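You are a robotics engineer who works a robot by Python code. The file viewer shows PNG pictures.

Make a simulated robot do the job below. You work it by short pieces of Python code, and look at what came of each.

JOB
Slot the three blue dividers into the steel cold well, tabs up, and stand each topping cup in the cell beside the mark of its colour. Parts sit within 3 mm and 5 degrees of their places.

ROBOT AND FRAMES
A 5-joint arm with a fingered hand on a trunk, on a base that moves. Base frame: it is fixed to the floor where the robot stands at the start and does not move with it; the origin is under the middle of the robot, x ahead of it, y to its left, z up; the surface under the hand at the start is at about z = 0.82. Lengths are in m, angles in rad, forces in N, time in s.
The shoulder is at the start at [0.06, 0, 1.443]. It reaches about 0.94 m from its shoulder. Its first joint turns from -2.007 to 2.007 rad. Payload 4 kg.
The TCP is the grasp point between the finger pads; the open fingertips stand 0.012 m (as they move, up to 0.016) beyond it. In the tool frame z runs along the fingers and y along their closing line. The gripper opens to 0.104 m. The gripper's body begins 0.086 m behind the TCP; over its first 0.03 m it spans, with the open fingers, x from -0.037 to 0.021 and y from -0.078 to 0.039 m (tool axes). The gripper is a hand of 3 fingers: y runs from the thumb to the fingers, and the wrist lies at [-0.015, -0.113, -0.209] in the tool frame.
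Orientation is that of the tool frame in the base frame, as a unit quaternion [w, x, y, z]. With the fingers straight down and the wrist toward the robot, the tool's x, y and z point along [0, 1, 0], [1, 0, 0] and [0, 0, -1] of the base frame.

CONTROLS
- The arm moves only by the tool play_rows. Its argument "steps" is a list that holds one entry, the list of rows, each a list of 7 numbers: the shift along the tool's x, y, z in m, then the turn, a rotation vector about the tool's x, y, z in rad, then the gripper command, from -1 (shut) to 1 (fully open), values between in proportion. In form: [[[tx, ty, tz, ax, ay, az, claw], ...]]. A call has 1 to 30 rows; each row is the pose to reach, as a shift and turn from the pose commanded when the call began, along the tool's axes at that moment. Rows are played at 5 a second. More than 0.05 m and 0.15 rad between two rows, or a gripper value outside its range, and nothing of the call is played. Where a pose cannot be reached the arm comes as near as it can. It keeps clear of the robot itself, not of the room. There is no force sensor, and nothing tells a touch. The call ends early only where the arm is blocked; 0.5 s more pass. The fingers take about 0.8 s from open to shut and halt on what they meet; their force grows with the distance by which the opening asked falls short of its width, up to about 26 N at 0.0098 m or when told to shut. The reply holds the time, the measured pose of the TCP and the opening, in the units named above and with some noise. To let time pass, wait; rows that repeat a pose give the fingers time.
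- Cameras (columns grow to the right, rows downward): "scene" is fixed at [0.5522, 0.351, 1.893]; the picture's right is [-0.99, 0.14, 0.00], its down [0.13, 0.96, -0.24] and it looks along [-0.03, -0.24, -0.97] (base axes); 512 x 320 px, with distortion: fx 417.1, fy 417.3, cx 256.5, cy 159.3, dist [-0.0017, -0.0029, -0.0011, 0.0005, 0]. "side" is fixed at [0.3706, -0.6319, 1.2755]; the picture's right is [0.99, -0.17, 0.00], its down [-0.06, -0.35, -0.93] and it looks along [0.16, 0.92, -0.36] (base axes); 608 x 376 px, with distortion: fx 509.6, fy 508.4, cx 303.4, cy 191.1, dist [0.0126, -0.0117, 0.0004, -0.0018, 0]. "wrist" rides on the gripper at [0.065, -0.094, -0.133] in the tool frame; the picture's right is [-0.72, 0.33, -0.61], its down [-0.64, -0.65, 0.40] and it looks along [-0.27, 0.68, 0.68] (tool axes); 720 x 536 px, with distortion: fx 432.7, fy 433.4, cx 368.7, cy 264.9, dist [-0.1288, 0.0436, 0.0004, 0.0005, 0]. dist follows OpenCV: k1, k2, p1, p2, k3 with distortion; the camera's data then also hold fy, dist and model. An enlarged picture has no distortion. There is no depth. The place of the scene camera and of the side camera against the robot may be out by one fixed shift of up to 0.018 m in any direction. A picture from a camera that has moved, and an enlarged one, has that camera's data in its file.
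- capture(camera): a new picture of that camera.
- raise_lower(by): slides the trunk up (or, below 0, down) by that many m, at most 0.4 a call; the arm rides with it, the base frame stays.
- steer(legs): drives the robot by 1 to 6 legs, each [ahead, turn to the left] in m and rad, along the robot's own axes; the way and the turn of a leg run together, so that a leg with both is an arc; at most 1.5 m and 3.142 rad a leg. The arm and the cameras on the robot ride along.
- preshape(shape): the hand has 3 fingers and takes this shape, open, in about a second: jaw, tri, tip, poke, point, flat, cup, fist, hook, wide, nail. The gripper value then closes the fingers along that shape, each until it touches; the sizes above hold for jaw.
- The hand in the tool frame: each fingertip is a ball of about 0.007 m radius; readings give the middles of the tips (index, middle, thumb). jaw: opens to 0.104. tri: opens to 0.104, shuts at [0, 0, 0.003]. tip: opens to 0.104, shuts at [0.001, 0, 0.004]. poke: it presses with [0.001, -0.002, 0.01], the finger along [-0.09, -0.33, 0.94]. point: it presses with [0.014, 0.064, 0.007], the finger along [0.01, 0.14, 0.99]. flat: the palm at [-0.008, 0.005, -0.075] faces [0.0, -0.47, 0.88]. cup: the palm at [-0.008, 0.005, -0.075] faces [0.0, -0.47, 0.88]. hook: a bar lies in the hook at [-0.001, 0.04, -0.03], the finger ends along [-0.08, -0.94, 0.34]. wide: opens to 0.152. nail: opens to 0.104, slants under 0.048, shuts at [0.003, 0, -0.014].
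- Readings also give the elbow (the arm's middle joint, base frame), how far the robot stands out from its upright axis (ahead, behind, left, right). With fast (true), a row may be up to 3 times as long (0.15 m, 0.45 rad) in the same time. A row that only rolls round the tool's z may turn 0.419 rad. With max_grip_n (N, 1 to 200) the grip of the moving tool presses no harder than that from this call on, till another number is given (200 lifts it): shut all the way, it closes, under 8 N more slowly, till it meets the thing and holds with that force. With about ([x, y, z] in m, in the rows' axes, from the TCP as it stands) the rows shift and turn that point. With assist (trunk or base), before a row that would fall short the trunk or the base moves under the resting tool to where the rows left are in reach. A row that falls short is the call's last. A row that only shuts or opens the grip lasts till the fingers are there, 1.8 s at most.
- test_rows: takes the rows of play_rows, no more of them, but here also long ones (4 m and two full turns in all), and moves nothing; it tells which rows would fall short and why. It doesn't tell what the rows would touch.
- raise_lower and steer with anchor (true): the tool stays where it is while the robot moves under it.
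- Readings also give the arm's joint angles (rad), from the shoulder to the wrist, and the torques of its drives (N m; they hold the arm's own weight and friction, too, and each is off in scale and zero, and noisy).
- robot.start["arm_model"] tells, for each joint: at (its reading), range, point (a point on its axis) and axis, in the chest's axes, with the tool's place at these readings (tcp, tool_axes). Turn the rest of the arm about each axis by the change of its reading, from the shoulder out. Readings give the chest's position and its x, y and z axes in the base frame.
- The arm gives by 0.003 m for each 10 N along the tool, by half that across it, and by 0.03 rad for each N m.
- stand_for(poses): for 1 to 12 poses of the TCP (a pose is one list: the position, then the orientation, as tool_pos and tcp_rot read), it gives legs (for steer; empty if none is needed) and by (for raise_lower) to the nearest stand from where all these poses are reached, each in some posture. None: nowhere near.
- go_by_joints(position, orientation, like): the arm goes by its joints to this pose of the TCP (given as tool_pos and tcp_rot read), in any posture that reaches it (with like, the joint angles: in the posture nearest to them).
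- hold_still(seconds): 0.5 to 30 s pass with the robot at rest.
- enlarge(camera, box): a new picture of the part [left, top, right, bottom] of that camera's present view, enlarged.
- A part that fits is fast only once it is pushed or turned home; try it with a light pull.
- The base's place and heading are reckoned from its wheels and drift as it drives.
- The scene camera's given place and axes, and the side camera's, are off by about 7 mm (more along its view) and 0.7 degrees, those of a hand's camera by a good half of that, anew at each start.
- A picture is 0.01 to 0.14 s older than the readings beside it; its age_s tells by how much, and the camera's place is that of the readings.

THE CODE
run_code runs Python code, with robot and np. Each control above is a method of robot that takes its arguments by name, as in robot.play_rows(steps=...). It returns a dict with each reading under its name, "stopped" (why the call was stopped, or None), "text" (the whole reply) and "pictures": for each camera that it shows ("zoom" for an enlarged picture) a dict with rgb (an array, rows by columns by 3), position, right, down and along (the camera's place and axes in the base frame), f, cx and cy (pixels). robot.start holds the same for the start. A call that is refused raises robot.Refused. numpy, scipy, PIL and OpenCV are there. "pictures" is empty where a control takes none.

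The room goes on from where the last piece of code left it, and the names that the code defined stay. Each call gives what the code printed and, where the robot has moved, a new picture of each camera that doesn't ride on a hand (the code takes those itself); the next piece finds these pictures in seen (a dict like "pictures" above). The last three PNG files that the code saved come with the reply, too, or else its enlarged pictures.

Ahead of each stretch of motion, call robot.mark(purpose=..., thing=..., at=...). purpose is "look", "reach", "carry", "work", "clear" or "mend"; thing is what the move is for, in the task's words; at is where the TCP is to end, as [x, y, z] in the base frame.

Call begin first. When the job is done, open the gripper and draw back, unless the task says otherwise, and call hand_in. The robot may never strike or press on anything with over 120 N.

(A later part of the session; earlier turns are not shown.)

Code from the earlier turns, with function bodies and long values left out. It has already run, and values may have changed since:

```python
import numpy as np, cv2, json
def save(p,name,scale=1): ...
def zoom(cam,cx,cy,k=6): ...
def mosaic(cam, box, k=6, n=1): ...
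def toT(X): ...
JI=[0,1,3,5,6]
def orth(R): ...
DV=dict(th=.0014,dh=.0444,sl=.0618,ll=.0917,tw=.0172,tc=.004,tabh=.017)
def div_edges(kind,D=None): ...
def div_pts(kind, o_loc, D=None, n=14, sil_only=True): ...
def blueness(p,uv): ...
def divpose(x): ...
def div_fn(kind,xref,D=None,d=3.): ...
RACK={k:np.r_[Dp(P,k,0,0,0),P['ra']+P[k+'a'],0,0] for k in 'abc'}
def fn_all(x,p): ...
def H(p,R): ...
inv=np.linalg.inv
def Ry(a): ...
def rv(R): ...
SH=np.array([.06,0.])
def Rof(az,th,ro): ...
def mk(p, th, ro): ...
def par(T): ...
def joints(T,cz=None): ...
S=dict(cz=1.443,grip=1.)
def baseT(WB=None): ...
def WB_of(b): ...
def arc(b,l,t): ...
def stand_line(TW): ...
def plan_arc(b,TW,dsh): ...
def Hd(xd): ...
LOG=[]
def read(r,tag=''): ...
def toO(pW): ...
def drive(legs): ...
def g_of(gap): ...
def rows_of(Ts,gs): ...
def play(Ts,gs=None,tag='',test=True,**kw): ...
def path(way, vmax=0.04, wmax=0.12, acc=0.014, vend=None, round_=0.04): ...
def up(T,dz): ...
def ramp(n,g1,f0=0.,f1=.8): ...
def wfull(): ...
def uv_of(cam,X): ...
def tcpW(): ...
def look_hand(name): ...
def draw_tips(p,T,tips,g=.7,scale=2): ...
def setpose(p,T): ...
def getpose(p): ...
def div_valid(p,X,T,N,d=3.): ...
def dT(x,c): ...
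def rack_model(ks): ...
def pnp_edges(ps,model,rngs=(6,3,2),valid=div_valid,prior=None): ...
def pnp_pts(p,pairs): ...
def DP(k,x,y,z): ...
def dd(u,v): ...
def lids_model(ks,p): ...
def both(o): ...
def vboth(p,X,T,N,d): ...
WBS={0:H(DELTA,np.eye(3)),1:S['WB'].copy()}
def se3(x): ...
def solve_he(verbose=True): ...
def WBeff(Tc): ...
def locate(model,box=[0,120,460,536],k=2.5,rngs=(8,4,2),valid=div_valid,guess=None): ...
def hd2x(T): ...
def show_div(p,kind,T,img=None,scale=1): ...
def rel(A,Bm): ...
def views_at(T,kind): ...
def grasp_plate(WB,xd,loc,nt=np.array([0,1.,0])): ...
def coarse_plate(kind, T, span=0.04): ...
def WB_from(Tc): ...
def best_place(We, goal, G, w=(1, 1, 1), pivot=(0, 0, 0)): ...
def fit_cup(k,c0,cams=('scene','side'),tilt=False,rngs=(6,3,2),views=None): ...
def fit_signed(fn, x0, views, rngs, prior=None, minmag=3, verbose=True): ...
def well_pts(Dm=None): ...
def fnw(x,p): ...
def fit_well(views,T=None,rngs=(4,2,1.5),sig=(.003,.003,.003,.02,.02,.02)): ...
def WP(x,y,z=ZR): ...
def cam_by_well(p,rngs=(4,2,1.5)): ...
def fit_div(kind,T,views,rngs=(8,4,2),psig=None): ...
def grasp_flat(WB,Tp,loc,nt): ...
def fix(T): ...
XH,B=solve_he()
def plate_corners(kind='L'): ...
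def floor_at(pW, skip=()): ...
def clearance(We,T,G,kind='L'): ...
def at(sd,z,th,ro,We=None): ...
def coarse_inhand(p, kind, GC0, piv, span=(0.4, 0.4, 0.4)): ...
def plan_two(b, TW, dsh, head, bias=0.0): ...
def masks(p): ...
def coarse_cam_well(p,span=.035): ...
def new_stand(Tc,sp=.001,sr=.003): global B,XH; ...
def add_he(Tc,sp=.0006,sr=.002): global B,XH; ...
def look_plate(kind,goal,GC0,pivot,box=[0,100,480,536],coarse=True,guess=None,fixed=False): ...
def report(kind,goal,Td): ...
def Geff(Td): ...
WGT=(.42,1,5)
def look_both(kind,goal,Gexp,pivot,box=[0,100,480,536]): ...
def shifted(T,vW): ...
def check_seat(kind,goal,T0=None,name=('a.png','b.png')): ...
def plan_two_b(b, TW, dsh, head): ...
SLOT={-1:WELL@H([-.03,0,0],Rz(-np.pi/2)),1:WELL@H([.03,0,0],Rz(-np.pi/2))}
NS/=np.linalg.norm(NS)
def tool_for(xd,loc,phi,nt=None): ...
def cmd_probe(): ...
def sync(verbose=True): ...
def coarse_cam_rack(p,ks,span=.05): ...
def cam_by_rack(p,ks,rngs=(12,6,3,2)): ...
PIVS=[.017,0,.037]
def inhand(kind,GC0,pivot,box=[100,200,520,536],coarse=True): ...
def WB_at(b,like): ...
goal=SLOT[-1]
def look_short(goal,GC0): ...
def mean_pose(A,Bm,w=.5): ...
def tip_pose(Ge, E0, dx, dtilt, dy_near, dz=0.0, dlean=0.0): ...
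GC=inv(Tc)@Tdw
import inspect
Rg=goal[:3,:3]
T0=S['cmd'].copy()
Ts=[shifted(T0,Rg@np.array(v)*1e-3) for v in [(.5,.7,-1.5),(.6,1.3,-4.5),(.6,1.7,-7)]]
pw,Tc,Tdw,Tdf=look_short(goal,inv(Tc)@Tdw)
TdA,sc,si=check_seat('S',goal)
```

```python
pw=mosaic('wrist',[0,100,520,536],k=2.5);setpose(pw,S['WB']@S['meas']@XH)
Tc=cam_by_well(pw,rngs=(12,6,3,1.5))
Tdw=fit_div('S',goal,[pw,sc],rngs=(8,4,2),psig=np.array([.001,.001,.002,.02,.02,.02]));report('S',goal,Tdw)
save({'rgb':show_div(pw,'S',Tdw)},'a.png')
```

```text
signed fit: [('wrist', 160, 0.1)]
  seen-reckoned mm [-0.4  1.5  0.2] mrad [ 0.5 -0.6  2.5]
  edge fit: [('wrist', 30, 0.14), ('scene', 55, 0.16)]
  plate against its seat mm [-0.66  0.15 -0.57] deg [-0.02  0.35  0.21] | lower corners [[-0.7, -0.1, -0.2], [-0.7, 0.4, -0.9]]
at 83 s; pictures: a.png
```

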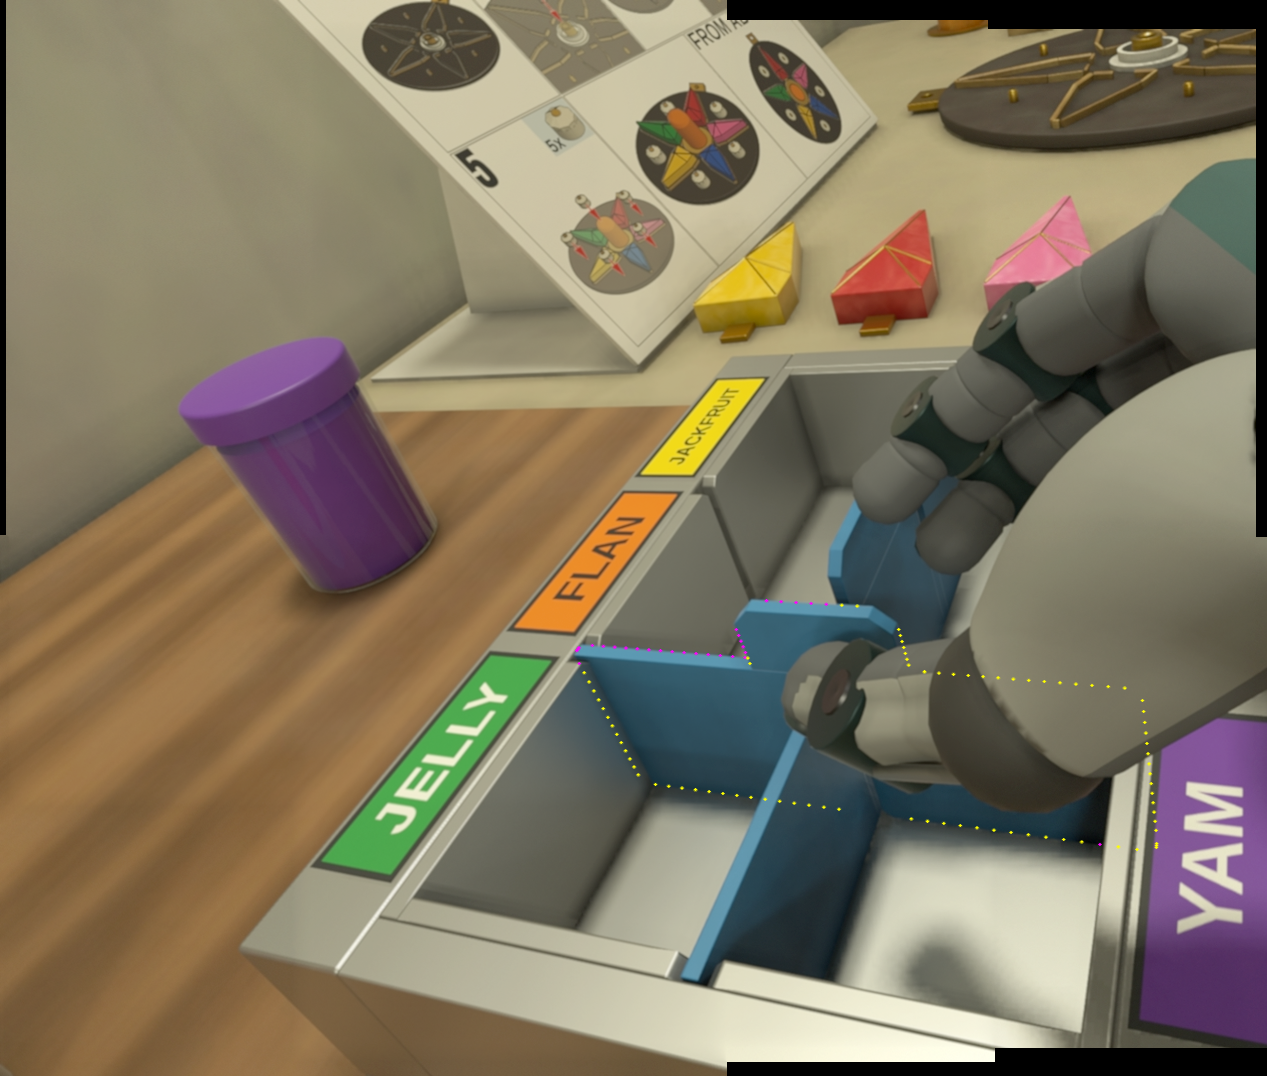

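```python
for l in LOG[-26:]:
    r=l['r'];print(l['tag'],r['t'],np.array(r['joint angles'])[JI],'cmd',l['cmd'][:3,3].round(4),np.round(par(l['cmd']),3),'gap',r['finger_gap'],r['robot x, y, heading'])
print({k:np.round(v,4) for k,v in RACK.items()})
for k in WBS: print(k,baseT(WBS[k]).round(4))
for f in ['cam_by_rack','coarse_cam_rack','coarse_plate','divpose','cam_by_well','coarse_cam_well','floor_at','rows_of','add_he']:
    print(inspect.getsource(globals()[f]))
```

```text
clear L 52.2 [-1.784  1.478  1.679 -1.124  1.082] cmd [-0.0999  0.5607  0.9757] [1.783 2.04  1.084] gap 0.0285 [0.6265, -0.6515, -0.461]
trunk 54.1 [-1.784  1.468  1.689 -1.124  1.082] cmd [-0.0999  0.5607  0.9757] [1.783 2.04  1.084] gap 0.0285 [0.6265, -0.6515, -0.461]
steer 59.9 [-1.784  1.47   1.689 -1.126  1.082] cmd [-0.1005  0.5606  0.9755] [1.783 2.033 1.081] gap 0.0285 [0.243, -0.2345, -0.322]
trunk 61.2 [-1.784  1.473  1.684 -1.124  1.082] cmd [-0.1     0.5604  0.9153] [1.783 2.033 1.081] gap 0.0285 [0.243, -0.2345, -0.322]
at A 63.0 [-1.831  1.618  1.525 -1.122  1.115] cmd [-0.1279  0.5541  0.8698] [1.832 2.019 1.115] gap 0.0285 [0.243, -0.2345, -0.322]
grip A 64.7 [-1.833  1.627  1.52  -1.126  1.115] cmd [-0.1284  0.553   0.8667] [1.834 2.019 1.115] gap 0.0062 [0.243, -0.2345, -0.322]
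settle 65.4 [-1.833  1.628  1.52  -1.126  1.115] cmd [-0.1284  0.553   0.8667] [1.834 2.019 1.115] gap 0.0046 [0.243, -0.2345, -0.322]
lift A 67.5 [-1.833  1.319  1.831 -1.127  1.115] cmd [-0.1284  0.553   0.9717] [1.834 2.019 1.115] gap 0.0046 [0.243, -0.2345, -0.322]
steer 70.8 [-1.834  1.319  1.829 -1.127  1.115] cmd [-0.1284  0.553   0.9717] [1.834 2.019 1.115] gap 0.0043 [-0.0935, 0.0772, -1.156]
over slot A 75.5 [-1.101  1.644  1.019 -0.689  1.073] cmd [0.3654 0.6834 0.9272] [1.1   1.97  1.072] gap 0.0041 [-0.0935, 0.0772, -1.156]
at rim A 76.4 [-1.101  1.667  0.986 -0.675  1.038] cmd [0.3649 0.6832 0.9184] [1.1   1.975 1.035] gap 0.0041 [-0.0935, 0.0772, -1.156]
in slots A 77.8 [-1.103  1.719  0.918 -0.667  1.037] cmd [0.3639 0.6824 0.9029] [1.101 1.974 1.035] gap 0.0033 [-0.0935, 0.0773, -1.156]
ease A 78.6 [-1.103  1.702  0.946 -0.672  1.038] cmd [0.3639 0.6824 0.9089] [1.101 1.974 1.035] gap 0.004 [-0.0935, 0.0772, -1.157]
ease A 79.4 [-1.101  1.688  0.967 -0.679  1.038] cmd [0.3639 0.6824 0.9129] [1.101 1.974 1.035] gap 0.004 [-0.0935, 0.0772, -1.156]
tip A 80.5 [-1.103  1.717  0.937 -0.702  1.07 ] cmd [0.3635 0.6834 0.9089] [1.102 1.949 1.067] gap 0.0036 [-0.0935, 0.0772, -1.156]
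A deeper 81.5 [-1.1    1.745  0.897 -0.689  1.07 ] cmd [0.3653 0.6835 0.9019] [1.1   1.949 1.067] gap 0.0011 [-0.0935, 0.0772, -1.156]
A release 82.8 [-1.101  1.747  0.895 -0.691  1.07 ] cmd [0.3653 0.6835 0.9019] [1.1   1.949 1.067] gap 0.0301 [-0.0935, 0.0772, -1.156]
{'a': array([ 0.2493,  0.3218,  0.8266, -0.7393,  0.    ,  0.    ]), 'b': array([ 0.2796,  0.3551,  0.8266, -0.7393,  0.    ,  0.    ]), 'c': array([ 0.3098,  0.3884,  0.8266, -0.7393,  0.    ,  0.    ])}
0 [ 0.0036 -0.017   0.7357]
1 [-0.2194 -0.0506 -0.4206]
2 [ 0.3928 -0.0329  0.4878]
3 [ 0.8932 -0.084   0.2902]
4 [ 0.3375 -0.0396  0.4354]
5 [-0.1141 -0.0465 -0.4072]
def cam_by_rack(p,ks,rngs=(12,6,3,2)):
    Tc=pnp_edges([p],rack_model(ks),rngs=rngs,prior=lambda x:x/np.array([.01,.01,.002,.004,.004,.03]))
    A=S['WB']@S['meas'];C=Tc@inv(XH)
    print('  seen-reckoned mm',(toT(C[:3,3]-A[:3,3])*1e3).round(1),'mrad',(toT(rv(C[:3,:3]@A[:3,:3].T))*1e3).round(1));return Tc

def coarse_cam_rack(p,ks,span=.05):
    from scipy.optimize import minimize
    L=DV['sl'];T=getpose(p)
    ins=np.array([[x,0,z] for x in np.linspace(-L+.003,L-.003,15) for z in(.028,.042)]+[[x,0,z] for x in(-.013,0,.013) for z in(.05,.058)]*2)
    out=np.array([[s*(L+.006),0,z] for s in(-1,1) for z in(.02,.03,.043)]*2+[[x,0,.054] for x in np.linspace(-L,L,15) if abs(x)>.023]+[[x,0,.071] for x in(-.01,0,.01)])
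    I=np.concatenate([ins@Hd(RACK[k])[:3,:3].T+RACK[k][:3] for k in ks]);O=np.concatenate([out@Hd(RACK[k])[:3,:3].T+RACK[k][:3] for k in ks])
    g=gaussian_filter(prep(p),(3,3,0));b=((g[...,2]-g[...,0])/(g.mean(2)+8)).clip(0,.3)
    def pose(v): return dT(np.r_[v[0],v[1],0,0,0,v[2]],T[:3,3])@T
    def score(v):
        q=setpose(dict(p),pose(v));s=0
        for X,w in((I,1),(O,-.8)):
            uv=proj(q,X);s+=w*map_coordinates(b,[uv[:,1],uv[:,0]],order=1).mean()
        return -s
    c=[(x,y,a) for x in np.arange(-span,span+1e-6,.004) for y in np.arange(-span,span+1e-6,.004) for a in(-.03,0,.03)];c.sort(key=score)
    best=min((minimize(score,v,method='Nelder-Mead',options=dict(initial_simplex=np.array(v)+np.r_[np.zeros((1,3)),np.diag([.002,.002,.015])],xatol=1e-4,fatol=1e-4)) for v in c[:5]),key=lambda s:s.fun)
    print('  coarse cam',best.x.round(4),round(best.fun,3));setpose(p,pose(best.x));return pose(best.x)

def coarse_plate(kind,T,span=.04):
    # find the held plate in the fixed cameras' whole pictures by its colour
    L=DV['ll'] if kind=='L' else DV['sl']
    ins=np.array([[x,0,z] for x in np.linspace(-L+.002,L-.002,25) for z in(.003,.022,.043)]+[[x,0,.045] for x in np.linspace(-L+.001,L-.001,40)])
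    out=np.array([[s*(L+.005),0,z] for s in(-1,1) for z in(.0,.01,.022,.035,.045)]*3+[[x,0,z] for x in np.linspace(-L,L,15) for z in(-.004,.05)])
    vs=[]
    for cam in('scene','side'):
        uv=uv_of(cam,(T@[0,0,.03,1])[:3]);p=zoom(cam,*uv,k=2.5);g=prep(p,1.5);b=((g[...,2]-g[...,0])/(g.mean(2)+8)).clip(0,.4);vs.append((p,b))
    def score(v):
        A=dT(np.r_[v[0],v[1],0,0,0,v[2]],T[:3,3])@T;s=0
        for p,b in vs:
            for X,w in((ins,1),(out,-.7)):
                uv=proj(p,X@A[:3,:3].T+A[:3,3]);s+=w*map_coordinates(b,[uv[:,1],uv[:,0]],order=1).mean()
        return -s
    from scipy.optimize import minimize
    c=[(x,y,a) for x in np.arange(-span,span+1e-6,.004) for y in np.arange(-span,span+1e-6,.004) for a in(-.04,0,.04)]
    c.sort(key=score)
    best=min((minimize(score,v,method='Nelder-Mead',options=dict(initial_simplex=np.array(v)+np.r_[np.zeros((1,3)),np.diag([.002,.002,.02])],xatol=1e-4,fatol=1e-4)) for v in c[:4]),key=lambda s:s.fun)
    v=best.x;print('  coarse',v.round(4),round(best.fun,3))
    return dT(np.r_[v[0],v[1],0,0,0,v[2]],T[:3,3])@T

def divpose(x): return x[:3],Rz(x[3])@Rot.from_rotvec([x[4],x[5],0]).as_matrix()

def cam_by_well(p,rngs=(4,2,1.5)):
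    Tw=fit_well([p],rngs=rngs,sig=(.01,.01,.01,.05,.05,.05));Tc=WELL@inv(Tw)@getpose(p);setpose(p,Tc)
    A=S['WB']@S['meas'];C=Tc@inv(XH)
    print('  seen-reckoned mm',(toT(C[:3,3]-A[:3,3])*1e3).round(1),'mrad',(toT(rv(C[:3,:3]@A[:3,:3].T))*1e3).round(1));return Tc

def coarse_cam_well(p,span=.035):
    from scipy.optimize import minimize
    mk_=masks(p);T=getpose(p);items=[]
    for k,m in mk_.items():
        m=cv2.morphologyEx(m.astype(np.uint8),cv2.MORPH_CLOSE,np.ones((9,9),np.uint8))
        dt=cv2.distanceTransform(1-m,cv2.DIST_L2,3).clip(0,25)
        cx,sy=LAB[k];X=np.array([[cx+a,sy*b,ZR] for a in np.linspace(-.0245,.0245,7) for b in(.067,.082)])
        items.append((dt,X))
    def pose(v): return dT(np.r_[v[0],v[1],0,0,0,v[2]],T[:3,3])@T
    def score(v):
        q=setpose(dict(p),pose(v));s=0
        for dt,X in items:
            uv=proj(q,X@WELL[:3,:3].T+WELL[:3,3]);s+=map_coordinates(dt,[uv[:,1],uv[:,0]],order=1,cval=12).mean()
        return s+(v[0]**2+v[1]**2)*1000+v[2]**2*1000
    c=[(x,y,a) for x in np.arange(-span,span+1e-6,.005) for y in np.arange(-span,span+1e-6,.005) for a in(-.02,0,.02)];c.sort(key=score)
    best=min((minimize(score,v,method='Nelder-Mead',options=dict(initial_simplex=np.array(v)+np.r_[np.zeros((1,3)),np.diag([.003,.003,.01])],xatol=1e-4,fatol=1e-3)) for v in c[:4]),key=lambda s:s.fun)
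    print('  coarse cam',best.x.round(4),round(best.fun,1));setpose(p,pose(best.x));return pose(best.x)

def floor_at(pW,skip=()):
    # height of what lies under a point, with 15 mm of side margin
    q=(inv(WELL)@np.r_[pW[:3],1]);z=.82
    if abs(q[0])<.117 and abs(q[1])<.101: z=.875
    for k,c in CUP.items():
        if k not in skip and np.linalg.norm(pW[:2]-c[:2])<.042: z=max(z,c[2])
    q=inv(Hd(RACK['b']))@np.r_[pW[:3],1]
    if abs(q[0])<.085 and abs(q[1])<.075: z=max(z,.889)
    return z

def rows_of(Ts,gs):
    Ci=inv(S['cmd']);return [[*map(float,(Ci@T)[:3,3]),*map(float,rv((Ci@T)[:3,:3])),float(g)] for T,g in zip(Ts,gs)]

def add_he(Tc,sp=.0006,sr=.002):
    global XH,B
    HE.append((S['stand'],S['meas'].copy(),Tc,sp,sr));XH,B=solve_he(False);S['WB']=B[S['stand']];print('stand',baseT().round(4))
at 83 s; pictures: none, as the robot has not moved
```

```python
print('rack c T',toT(RACK['c'][:3]).round(4),'a',toT(RACK['a'][:3]).round(4))
# how A was actually gripped
gA=[l for l in LOG if l['tag']=='settle'][-1]
TA=WBS[4]@gA['meas'];EA=inv(Hd(RACK['a']))@TA
print('A grasp in plate',EA[:3,3].round(4),'phi',np.degrees(np.arctan2(-EA[0,2],-EA[2,2])).round(1),'normal in tool',EA[1,:3].round(3))
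Gn=XH@GC;print('A in hand: tcp in plate',inv(Gn)[:3,3].round(4),'phi',np.degrees(np.arctan2(-inv(Gn)[0,2],-inv(Gn)[2,2])).round(1),'normal',Gn[:3,1].round(3))
b=baseT()
for ph in (50,52,54,56,58):
  for dsh in (-.02,0.0):
    TW=tool_for(RACK['c'],[.019,.0012,.039],np.radians(ph))
    lg,e=plan_arc(b,TW,dsh);W=WB_at(e,S['WB']);T=inv(W)@TW
    j,D=joints(T)
    mid=min(arc(b,lg[0]*t,lg[1]*t)[1] for t in np.linspace(0,1,20))
    print(ph,dsh,'leg',lg.round(3),'end',e.round(3),'q',j.round(3),'D',round(D,3),'r',np.linalg.norm(T[:2,3]-SH).round(3),'min d',round(mid,3))
```

```text
rack c T [-0.0309  0.4959  0.8266] a [-0.0311  0.4059  0.8266]
A grasp in plate [0.0205 0.0011 0.0379] phi 53.9 normal in tool [0.013 0.994 0.112]
A in hand: tcp in plate [0.019  0.0004 0.0384] phi 55.5 normal [0.019 0.996 0.089]
50 -0.02 leg [0.519 0.822] end [ 0.391 -0.044  0.417] q [-1.823  1.691  1.113 -0.741  1.054] D 0.629 r 0.692 min d -0.098
50 0.0 leg [0.507 0.889] end [ 0.377 -0.028  0.484] q [-1.756  1.655  1.234 -0.826  1.054] D 0.609 r 0.666 min d -0.093
52 -0.02 leg [0.532 0.822] end [ 0.403 -0.044  0.417] q [-1.838  1.719  1.06  -0.738  1.084] D 0.637 r 0.7 min d -0.1
52 0.0 leg [0.519 0.888] end [ 0.389 -0.028  0.482] q [-1.772  1.68   1.189 -0.827  1.084] D 0.617 r 0.674 min d -0.095
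54 -0.02 leg [0.544 0.822] end [ 0.416 -0.044  0.416] q [-1.851  1.75   1.004 -0.735  1.114] D 0.644 r 0.708 min d -0.101
54 0.0 leg [0.531 0.886] end [ 0.401 -0.028  0.481] q [-1.787  1.706  1.141 -0.828  1.114] D 0.625 r 0.682 min d -0.096
56 -0.02 leg [0.556 0.822] end [ 0.427 -0.044  0.416] q [-1.864  1.782  0.945 -0.73   1.144] D 0.652 r 0.716 min d -0.102
56 0.0 leg [0.543 0.885] end [ 0.412 -0.028  0.48 ] q [-1.8    1.733  1.092 -0.829  1.144] D 0.632 r 0.69 min d -0.097
58 -0.02 leg [0.567 0.821] end [ 0.438 -0.044  0.416] q [-1.875  1.817  0.881 -0.724  1.172] D 0.66 r 0.724 min d -0.103
58 0.0 leg [0.554 0.884] end [ 0.422 -0.028  0.478] q [-1.813  1.762  1.04  -0.828  1.172] D 0.64 r 0.697 min d -0.098
at 83 s; pictures: none, as the robot has not moved
```

```python
SEAT={'A':Tdw.copy()}
b=baseT();LOCC=[.0195,.0011,.038]
TW=tool_for(RACK['c'],LOCC,np.radians(54))
lg,e=plan_arc(b,TW,-.01);W=WB_at(e,S['WB']);Tg=fix(inv(W)@TW)
print(lg,e,joints(Tg))
Tpre=up(Tg,.078)
az,th,ro=par(S['cmd'])
T1=up(S['cmd'],.075)
Tm=mk([*(SH+.71*np.array([np.cos(1.55),np.sin(1.55)])),.985],(th+par(Tpre)[1])/2,(ro+par(Tpre)[2])/2)
Ts=path([T1,Tm,Tpre],vmax=.048,acc=.016,round_=[(.045,.08),.15])
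print(len(Ts))
for T in Ts:
    p=(S['WB']@T)[:3,3];print(toT(p).round(3),round(p[2]-floor_at(p),3),joints(T)[1].round(3))
for t in np.linspace(0,1,6):
    print(toT((WB_at(arc(b,lg[0]*t,lg[1]*t),S['WB'])@Tpre)[:3,3]).round(3))
```

```text
[0.53800371 0.85366001] [ 0.40847925 -0.03600674  0.44831271] (array([-1.8185168 ,  1.72933819,  1.07211307, -0.78244143,  1.11422415]), np.float64(0.6349503947282686))
15
[0.493 0.436 0.915] 0.04 0.649
[0.49  0.437 0.945] 0.07 0.632
[0.464 0.458 0.971] 0.096 0.615
[0.426 0.485 0.977] 0.102 0.606
[0.386 0.51  0.978] 0.158 0.6
[0.345 0.531 0.979] 0.159 0.594
[0.303 0.551 0.979] 0.159 0.59
[0.26  0.569 0.977] 0.157 0.586
[0.216 0.584 0.974] 0.154 0.584
[0.171 0.596 0.969] 0.149 0.583
[0.126 0.606 0.963] 0.143 0.583
[0.083 0.613 0.955] 0.135 0.584
[0.05  0.617 0.949] 0.129 0.586
[0.026 0.619 0.945] 0.125 0.587
[0.014 0.619 0.943] 0.123 0.587
[0.014 0.619 0.943]
[0.    0.597 0.943]
[-0.009  0.573  0.943]
[-0.014  0.548  0.943]
[-0.015  0.522  0.943]
[-0.011  0.497  0.943]
at 83 s; pictures: none, as the robot has not moved
```

```python
robot.mark(purpose='reach',thing='last short blue divider',at=toO(TW[:3,3]))
play(Ts,g_of(.028),'toward C')
drive([[lg[0]*1.013,lg[1]]])
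sync()
pw=mosaic('wrist',[0,100,520,536],k=2.5);setpose(pw,S['WB']@S['meas']@XH)
coarse_cam_rack(pw,['c']);Tc=cam_by_rack(pw,['c'])
save({'rgb':show_div(pw,'S',Hd(RACK['c']))},'a.png')
```

```text
toward C t 86.2 stopped None gap 0.03 | meas-cmd mm [ 1.8 -1.8  0.3] mrad [-0.6 -2.2 -0.7] cz 1.3824 q [-1.817  1.484  1.356 -0.82   1.114]
{"joints allow a turn about the tool's z of": [0.0, 0.0]}
steer t 89.9 stopped None gap 0.03 | meas-cmd mm [ 0.1  0.1 -0.6] mrad [ 0.1 -1.8  1.8] cz 1.3839 q [-1.817  1.484  1.354 -0.819  1.114]
base (table frame) [ 0.4269 -0.0346  0.4289] 24.57 stands out [0.286, 0.286, 0.702, 0.326]
  aim against my record [ 0.2 -1.2 -0.6] [-0.  -0.5 -0.7]
  coarse cam [-0.0178  0.0092  0.0376] -0.286
  edge fit: [('wrist', 61, 0.11)]
  seen-reckoned mm [-22.  -10.8   0.7] mrad [ 1.  -0.7 21.4]
at 90 s; pictures: scene, side, a.png
```

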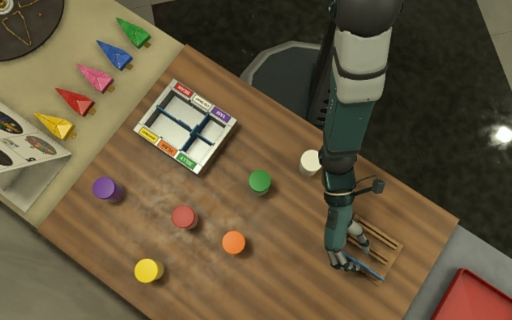

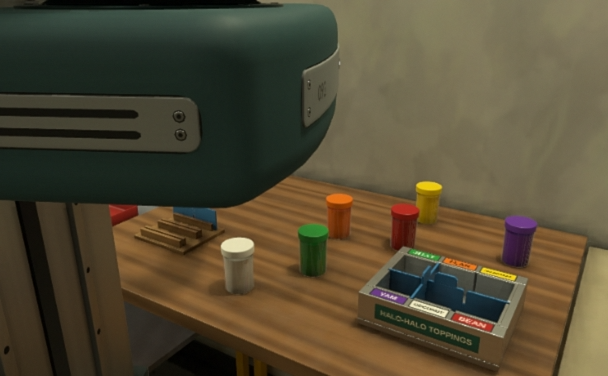

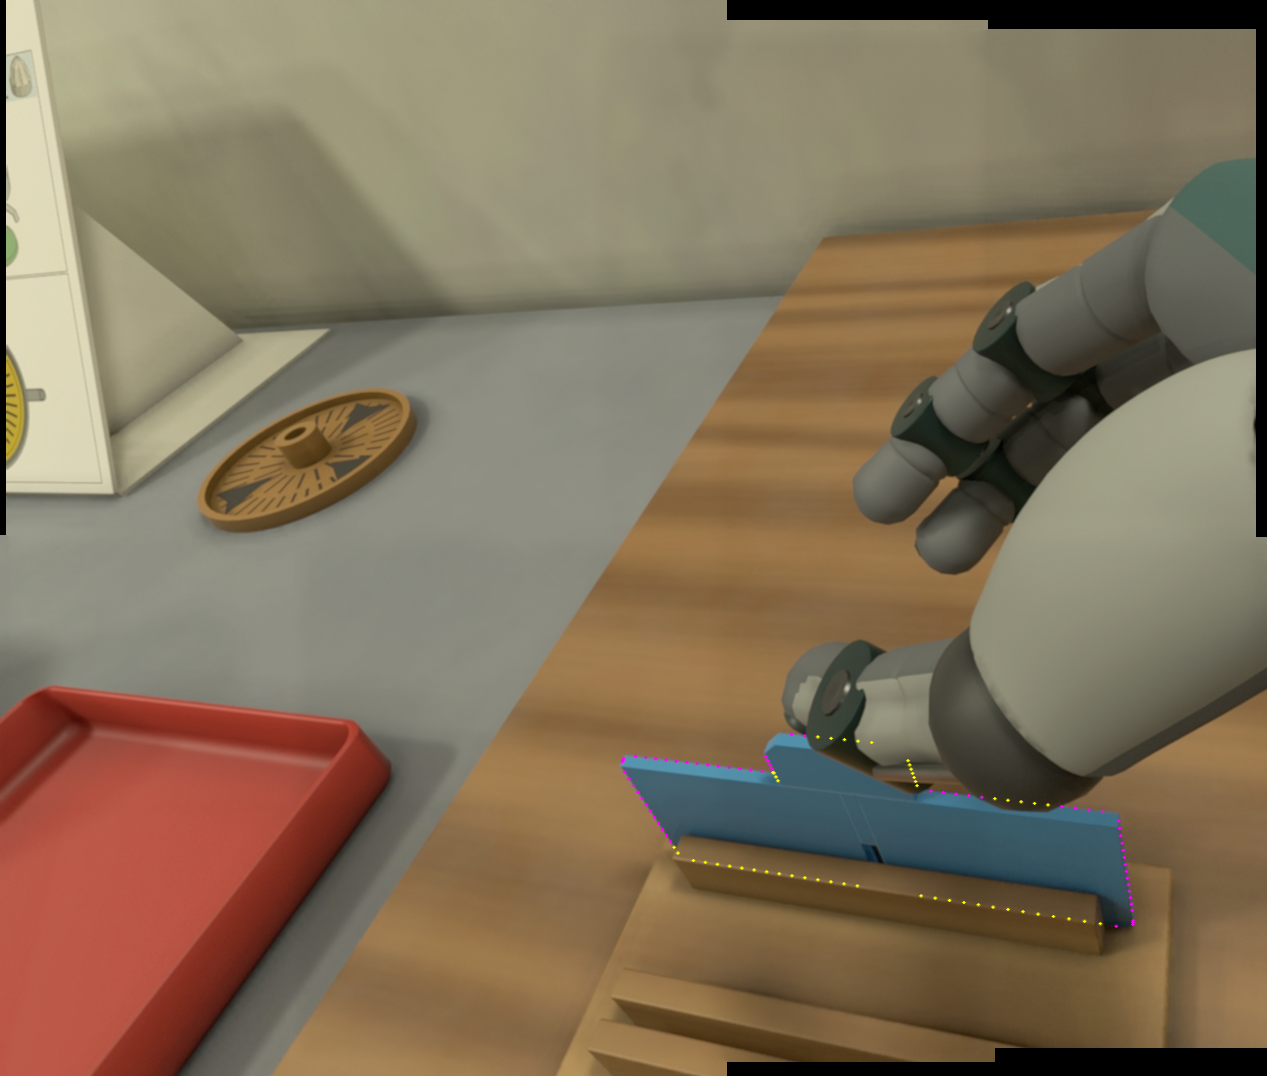

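```python
new_stand(Tc,sp=.0015,sr=.006)
We=WBeff(Tc)
Tg,ph=grasp_plate(We,RACK['c'],LOCC,NS);print('phi',ph,joints(Tg),rel(S['cmd'],Tg))
T1=up(Tg,.045)
Ts=path([T1,up(Tg,.003)],vmax=.03,acc=.012,round_=[(.02,.02)])
print(len(Ts))
robot.mark(purpose='reach',thing='last short blue divider',at=toO((We@Tg)[:3,3]))
play(Ts,g_of(.028),'at C')
pw=mosaic('wrist',[0,100,520,536],k=2.5);setpose(pw,S['WB']@S['meas']@XH)
Tc=cam_by_rack(pw,['c'])
E=inv(Hd(RACK['c']))@Tc@inv(XH)
print('tcp in plate',E[:3,3].round(4),'normal',E[1,:3].round(3),'tips',(S['tips']@E[:3,:3].T+E[:3,3]).round(4).tolist())
save({'rgb':show_div(pw,'S',Hd(RACK['c']))},'a.png')
save(zoom('scene',*uv_of('scene',tcpW()[:3,3])),'b.png')
```

```text
stand [ 0.4163 -0.0365  0.4502]
phi 55.178412911303354 (array([-1.8250492 ,  1.75446715,  1.03107366, -0.78020493,  1.13212149]), np.float64(0.6407680559966308)) mm [-59.14  -3.96  51.38] deg [0.01 1.22 0.17]
5
at C t 91.3 stopped None gap 0.03 | meas-cmd mm [-1.   1.2  0.3] mrad [ 1.1 -3.1  1.1] cz 1.3839 q [-1.826  1.74   1.042 -0.778  1.127]
{"joints allow a turn about the tool's z of": [0.0, 0.0]}
  edge fit: [('wrist', 52, 0.1)]
  seen-reckoned mm [-0.9  0.8  0.8] mrad [ 1.6 -1.2  3.6]
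tcp in plate [0.0178 0.0015 0.0414] normal [0.006 0.994 0.114] tips [[0.0126, 0.0225, 0.0455], [0.022, 0.023, 0.0312], [0.0134, -0.02, 0.0393]]
at 91 s; pictures: scene, side, a.png, b.png
```

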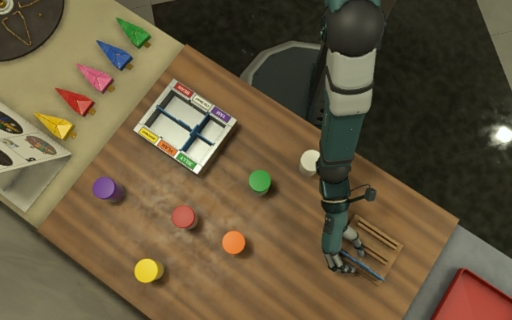

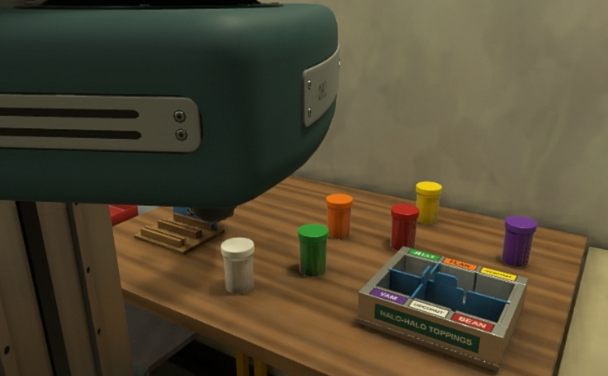

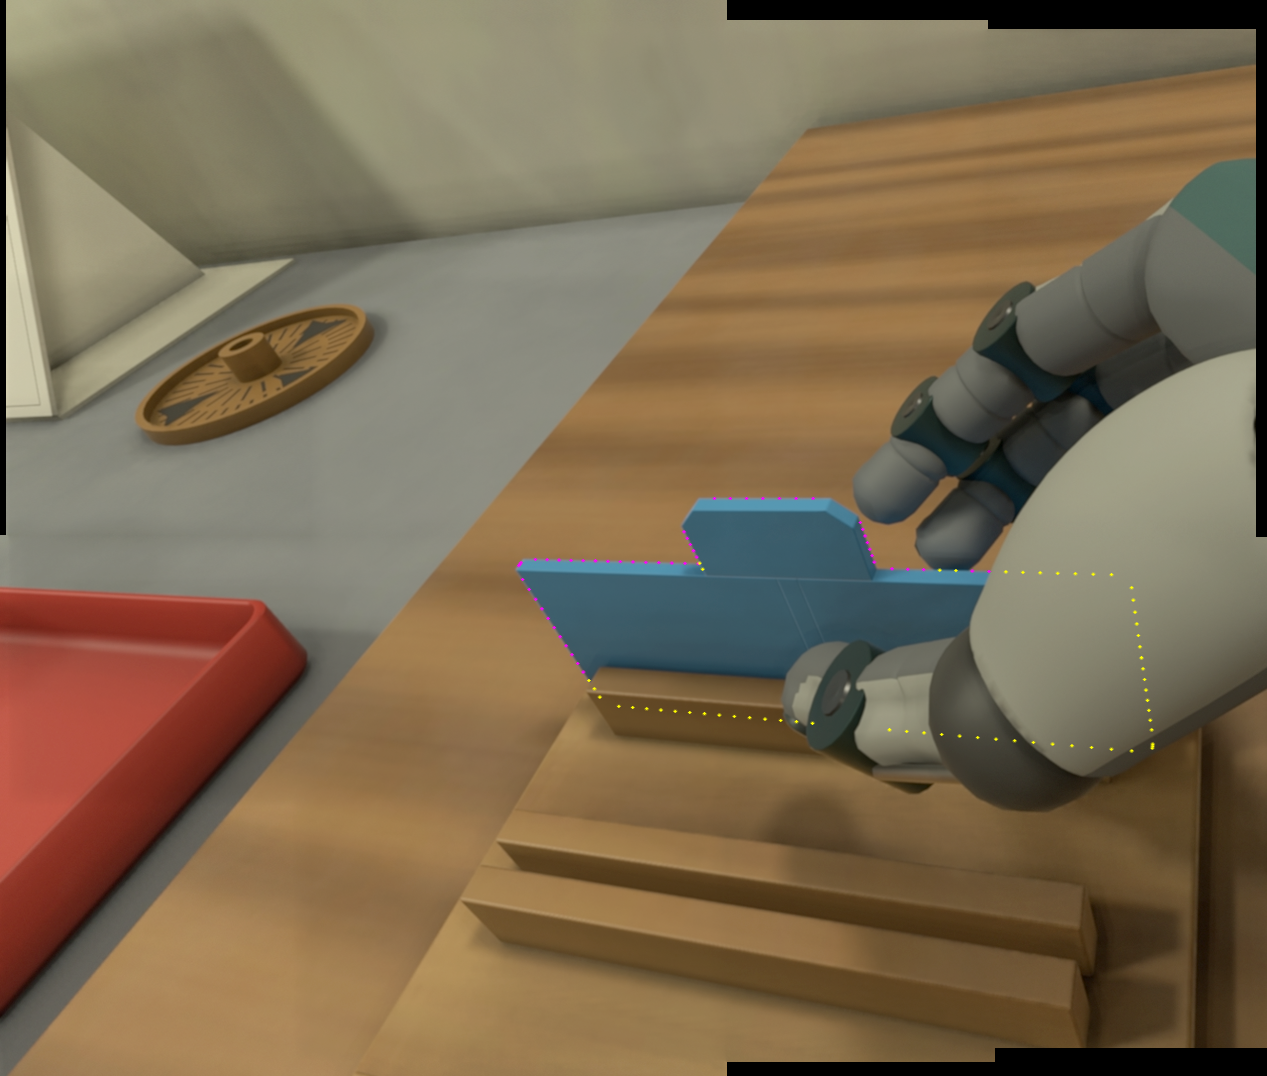

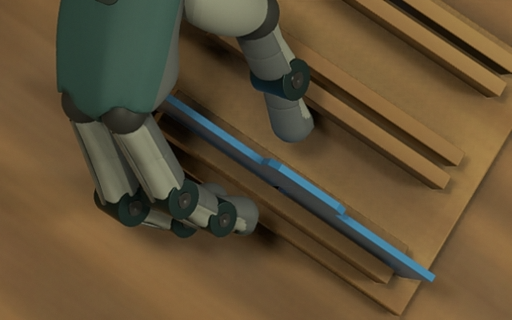

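```python
dv=Hd(RACK['c'])[:3,:3]@(np.array([.020,.0011,.038])-E[:3,3])
Ta=shifted(S['cmd'],dv*.7);Tb=shifted(S['cmd'],dv)
play([Ta,Tb,Tb,Tb,Tb],[g_of(.02),g_of(.01),g_of(.004),-1,-1],'grip C')
print(S['tips'])
GC0=inv(S['WB']@S['meas']@XH)@Hd(RACK['c'])
GC0=inv(Tc)@H(-dv,np.eye(3))@Hd(RACK['c'])
GC,Td,p=inhand('S',GC0,PIVS,coarse=False)
```

```text
grip C t 93.2 stopped None gap 0.0014 | meas-cmd mm [-0.4  0.2  0. ] mrad [-0.1 -4.8  1. ] cz 1.3838 q [-1.822  1.749  1.038 -0.784  1.127]
{"joints allow a turn about the tool's z of": [0.0, 0.0]}
[[ 0.0062  0.005   0.0034]
 [-0.0094  0.0063  0.0035]
 [ 0.0007 -0.0069  0.0013]]
  edge fit: [('wrist', 52, 0.13)]
  in-hand change mm [-1.21  0.75  0.52] deg [0.45 0.05 0.89] normal in tool [0.021 0.992 0.122]
  tips on plate [[0.0155, 0.0058, 0.0409], [0.0245, 0.0068, 0.0281], [0.019, -0.0064, 0.0369]]
at 93 s; pictures: scene, side, a.png
```

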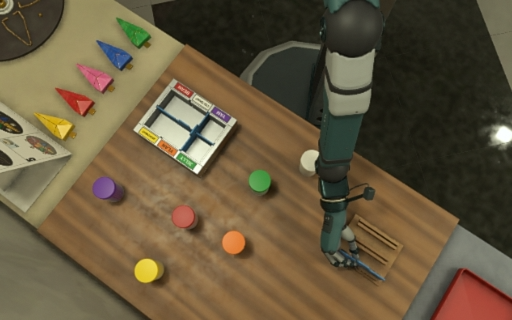

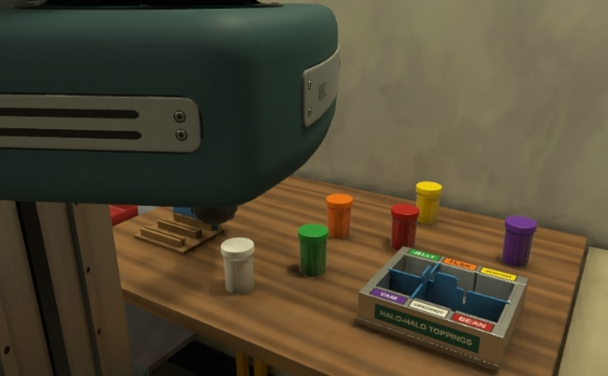

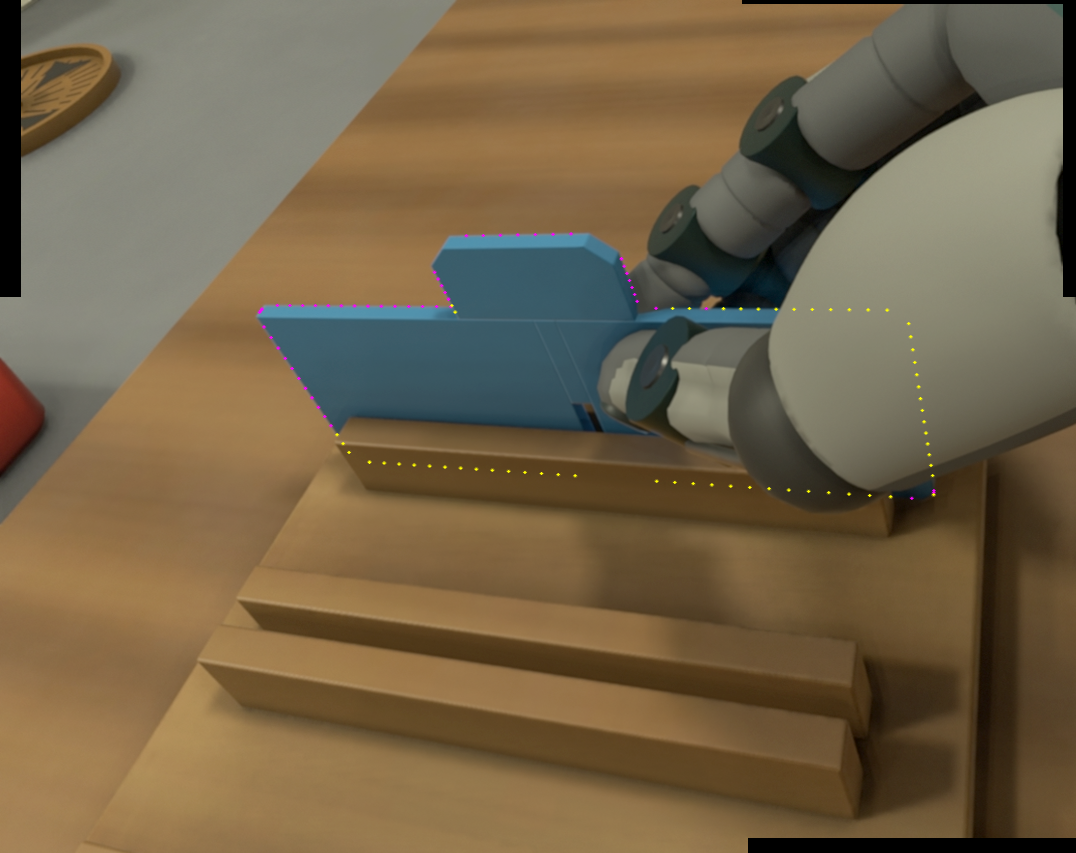

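```python
goal=SLOT[1].copy()
robot.mark(purpose='carry',thing='last short blue divider',at=toO((goal@[.02,0,.075,1])[:3]))
play(path([up(S['cmd'],.105)],vmax=.025,acc=.008),-1,'lift C')
print(S['tips'])
GC,Td,p=inhand('S',GC,PIVS,coarse=False);G=XH@GC
for dsh in (-.09,-.08,-.07):
    lg,e=plan_arc(baseT(),goal@inv(G),dsh);W=WB_at(e,S['WB'])
    T,res=best_place(W,up(goal,.045),G,WGT);print(dsh,lg.round(3),e.round(3),res.round(2),joints(T))
```

```text
lift C t 95.0 stopped None gap 0.0011 | meas-cmd mm [-0.5  0.6 -1.9] mrad [-0.1 -4.8  1. ] cz 1.3838 q [-1.822  1.422  1.41  -0.827  1.126]
{"joints allow a turn about the tool's z of": [0.0, 0.0]}
[[ 0.0062  0.005   0.0034]
 [-0.0094  0.0063  0.0035]
 [ 0.0008 -0.0067  0.0021]]
  edge fit: [('wrist', 76, 0.1)]
  in-hand change mm [-0.01  0.22 -0.23] deg [-1.24 -0.3  -0.  ] normal in tool [0.004 0.991 0.134]
  tips on plate [[0.0155, 0.0055, 0.0412], [0.0244, 0.0067, 0.0284], [0.0183, -0.0063, 0.0367]]
-0.09 [-0.505 -0.757] [-0.076 -0.072 -0.306] [-0.33  0.07  0.01] (array([-0.99968255,  1.76410772,  0.76732749, -0.53676028,  1.12423243]), np.float64(0.6716265661419102))
-0.08 [-0.493 -0.806] [-0.063 -0.059 -0.356] [-0.34  0.07  0.01] (array([-1.04907852,  1.71408722,  0.8906823 , -0.61004752,  1.12429737]), np.float64(0.6586168935736038))
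-0.07 [-0.48  -0.859] [-0.049 -0.046 -0.409] [-0.34  0.07  0.01] (array([-1.10194523,  1.67454508,  0.99450074, -0.67427496,  1.12436477]), np.float64(0.6457254361759253))
at 95 s; pictures: scene, side, a.png
```

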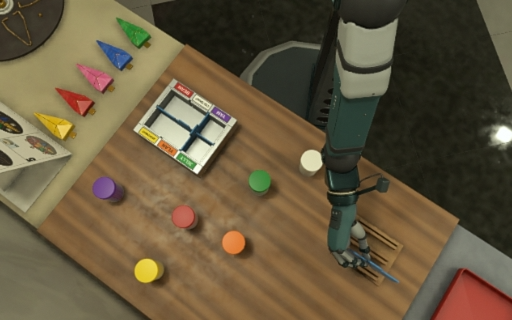

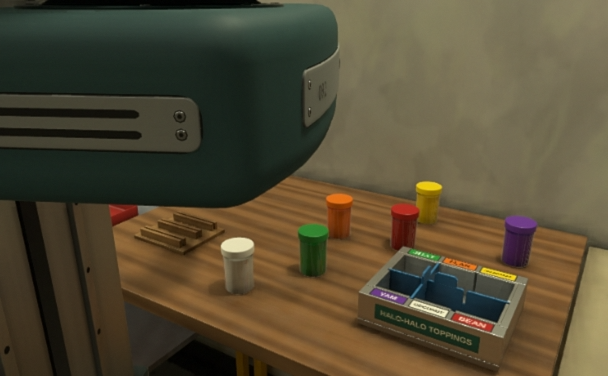

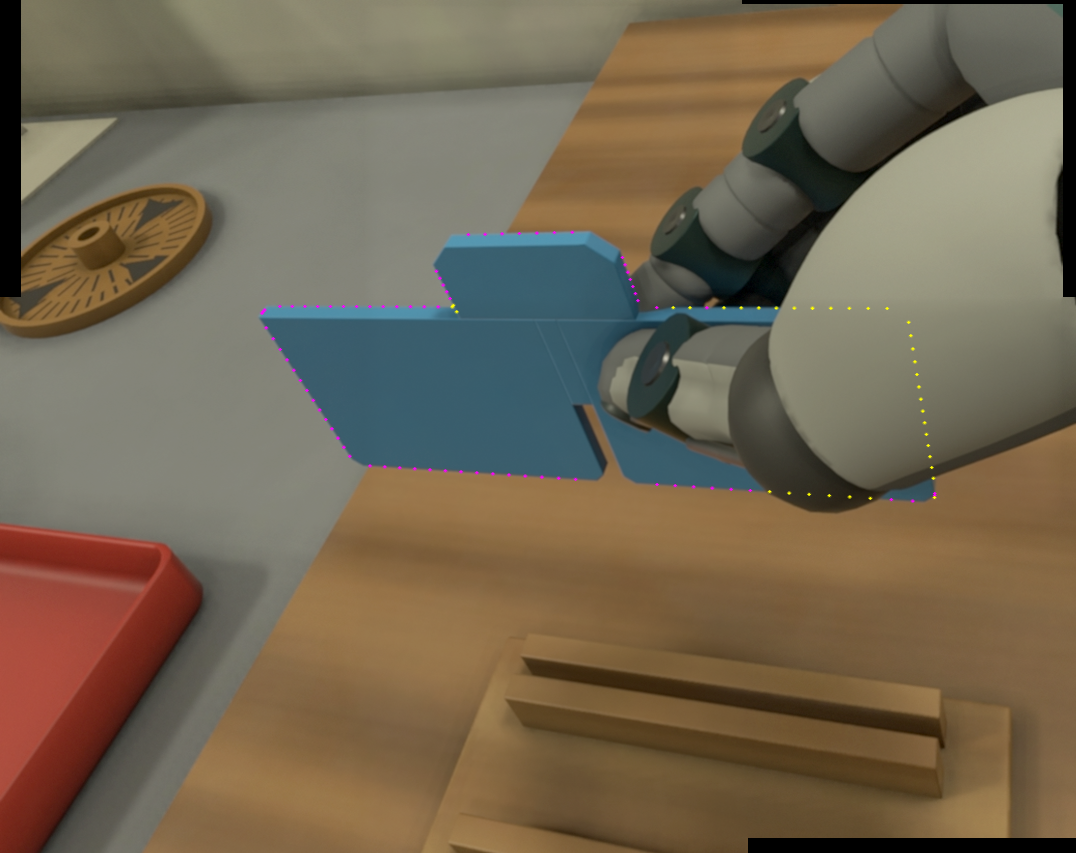

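```python
lg,e=plan_arc(baseT(),goal@inv(G),-.072)
print(lg,e)
drive([[lg[0]*1.006,lg[1]]]);sync()
GC,Td,p=inhand('S',GC,PIVS,coarse=False);G=XH@GC
# base check: where do the fixed cameras see the held plate?
Td0=S['WB']@S['meas']@G
Tdc=coarse_plate('S',Td0)
sc,si=views_at(Tdc,'S');Tdf=fit_div('S',Tdc,[sc,si],rngs=(8,4,2),psig=np.array([.005,.005,.002,.01,.01,.03]))
print('seen against reckoned',rel(Td0,Tdf))
save({'rgb':show_div(sc,'S',Tdf,scale=2)},'b.png');save({'rgb':show_div(si,'S',Tdf,scale=2)},'c.png')
```

```text
[-0.48274531 -0.84798674] [-0.05194541 -0.04875752 -0.39778216]
steer t 98.5 stopped None gap 0.0011 | meas-cmd mm [-1.2  1.  -0.9] mrad [1.  1.4 0.8] cz 1.3833 q [-1.824  1.424  1.407 -0.827  1.133]
base (table frame) [-0.0639 -0.0486 -0.3989] -22.86 stands out [0.286, 0.286, 0.695, 0.326]
  aim against my record [-0.7  0.7 -1. ] [ 0.2  0.7 -0.3]
  edge fit: [('wrist', 80, 0.06)]
  in-hand change mm [-0.06 -0.06  0.3 ] deg [-0.05 -0.02  0.01] normal in tool [0.003 0.991 0.135]
  tips on plate [[0.0155, 0.0055, 0.0409], [0.0245, 0.0068, 0.0281], [0.0184, -0.0062, 0.0364]]
  coarse [ 0.0089 -0.0131 -0.0019] -0.219
  edge fit: [('scene', 33, 0.22), ('side', 41, 0.27)]
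seen against reckoned mm [ 8.88  9.5  -0.93] deg [-0.25 -0.06 -0.51]
at 98 s; pictures: scene, side, a.png, b.png, c.png
```

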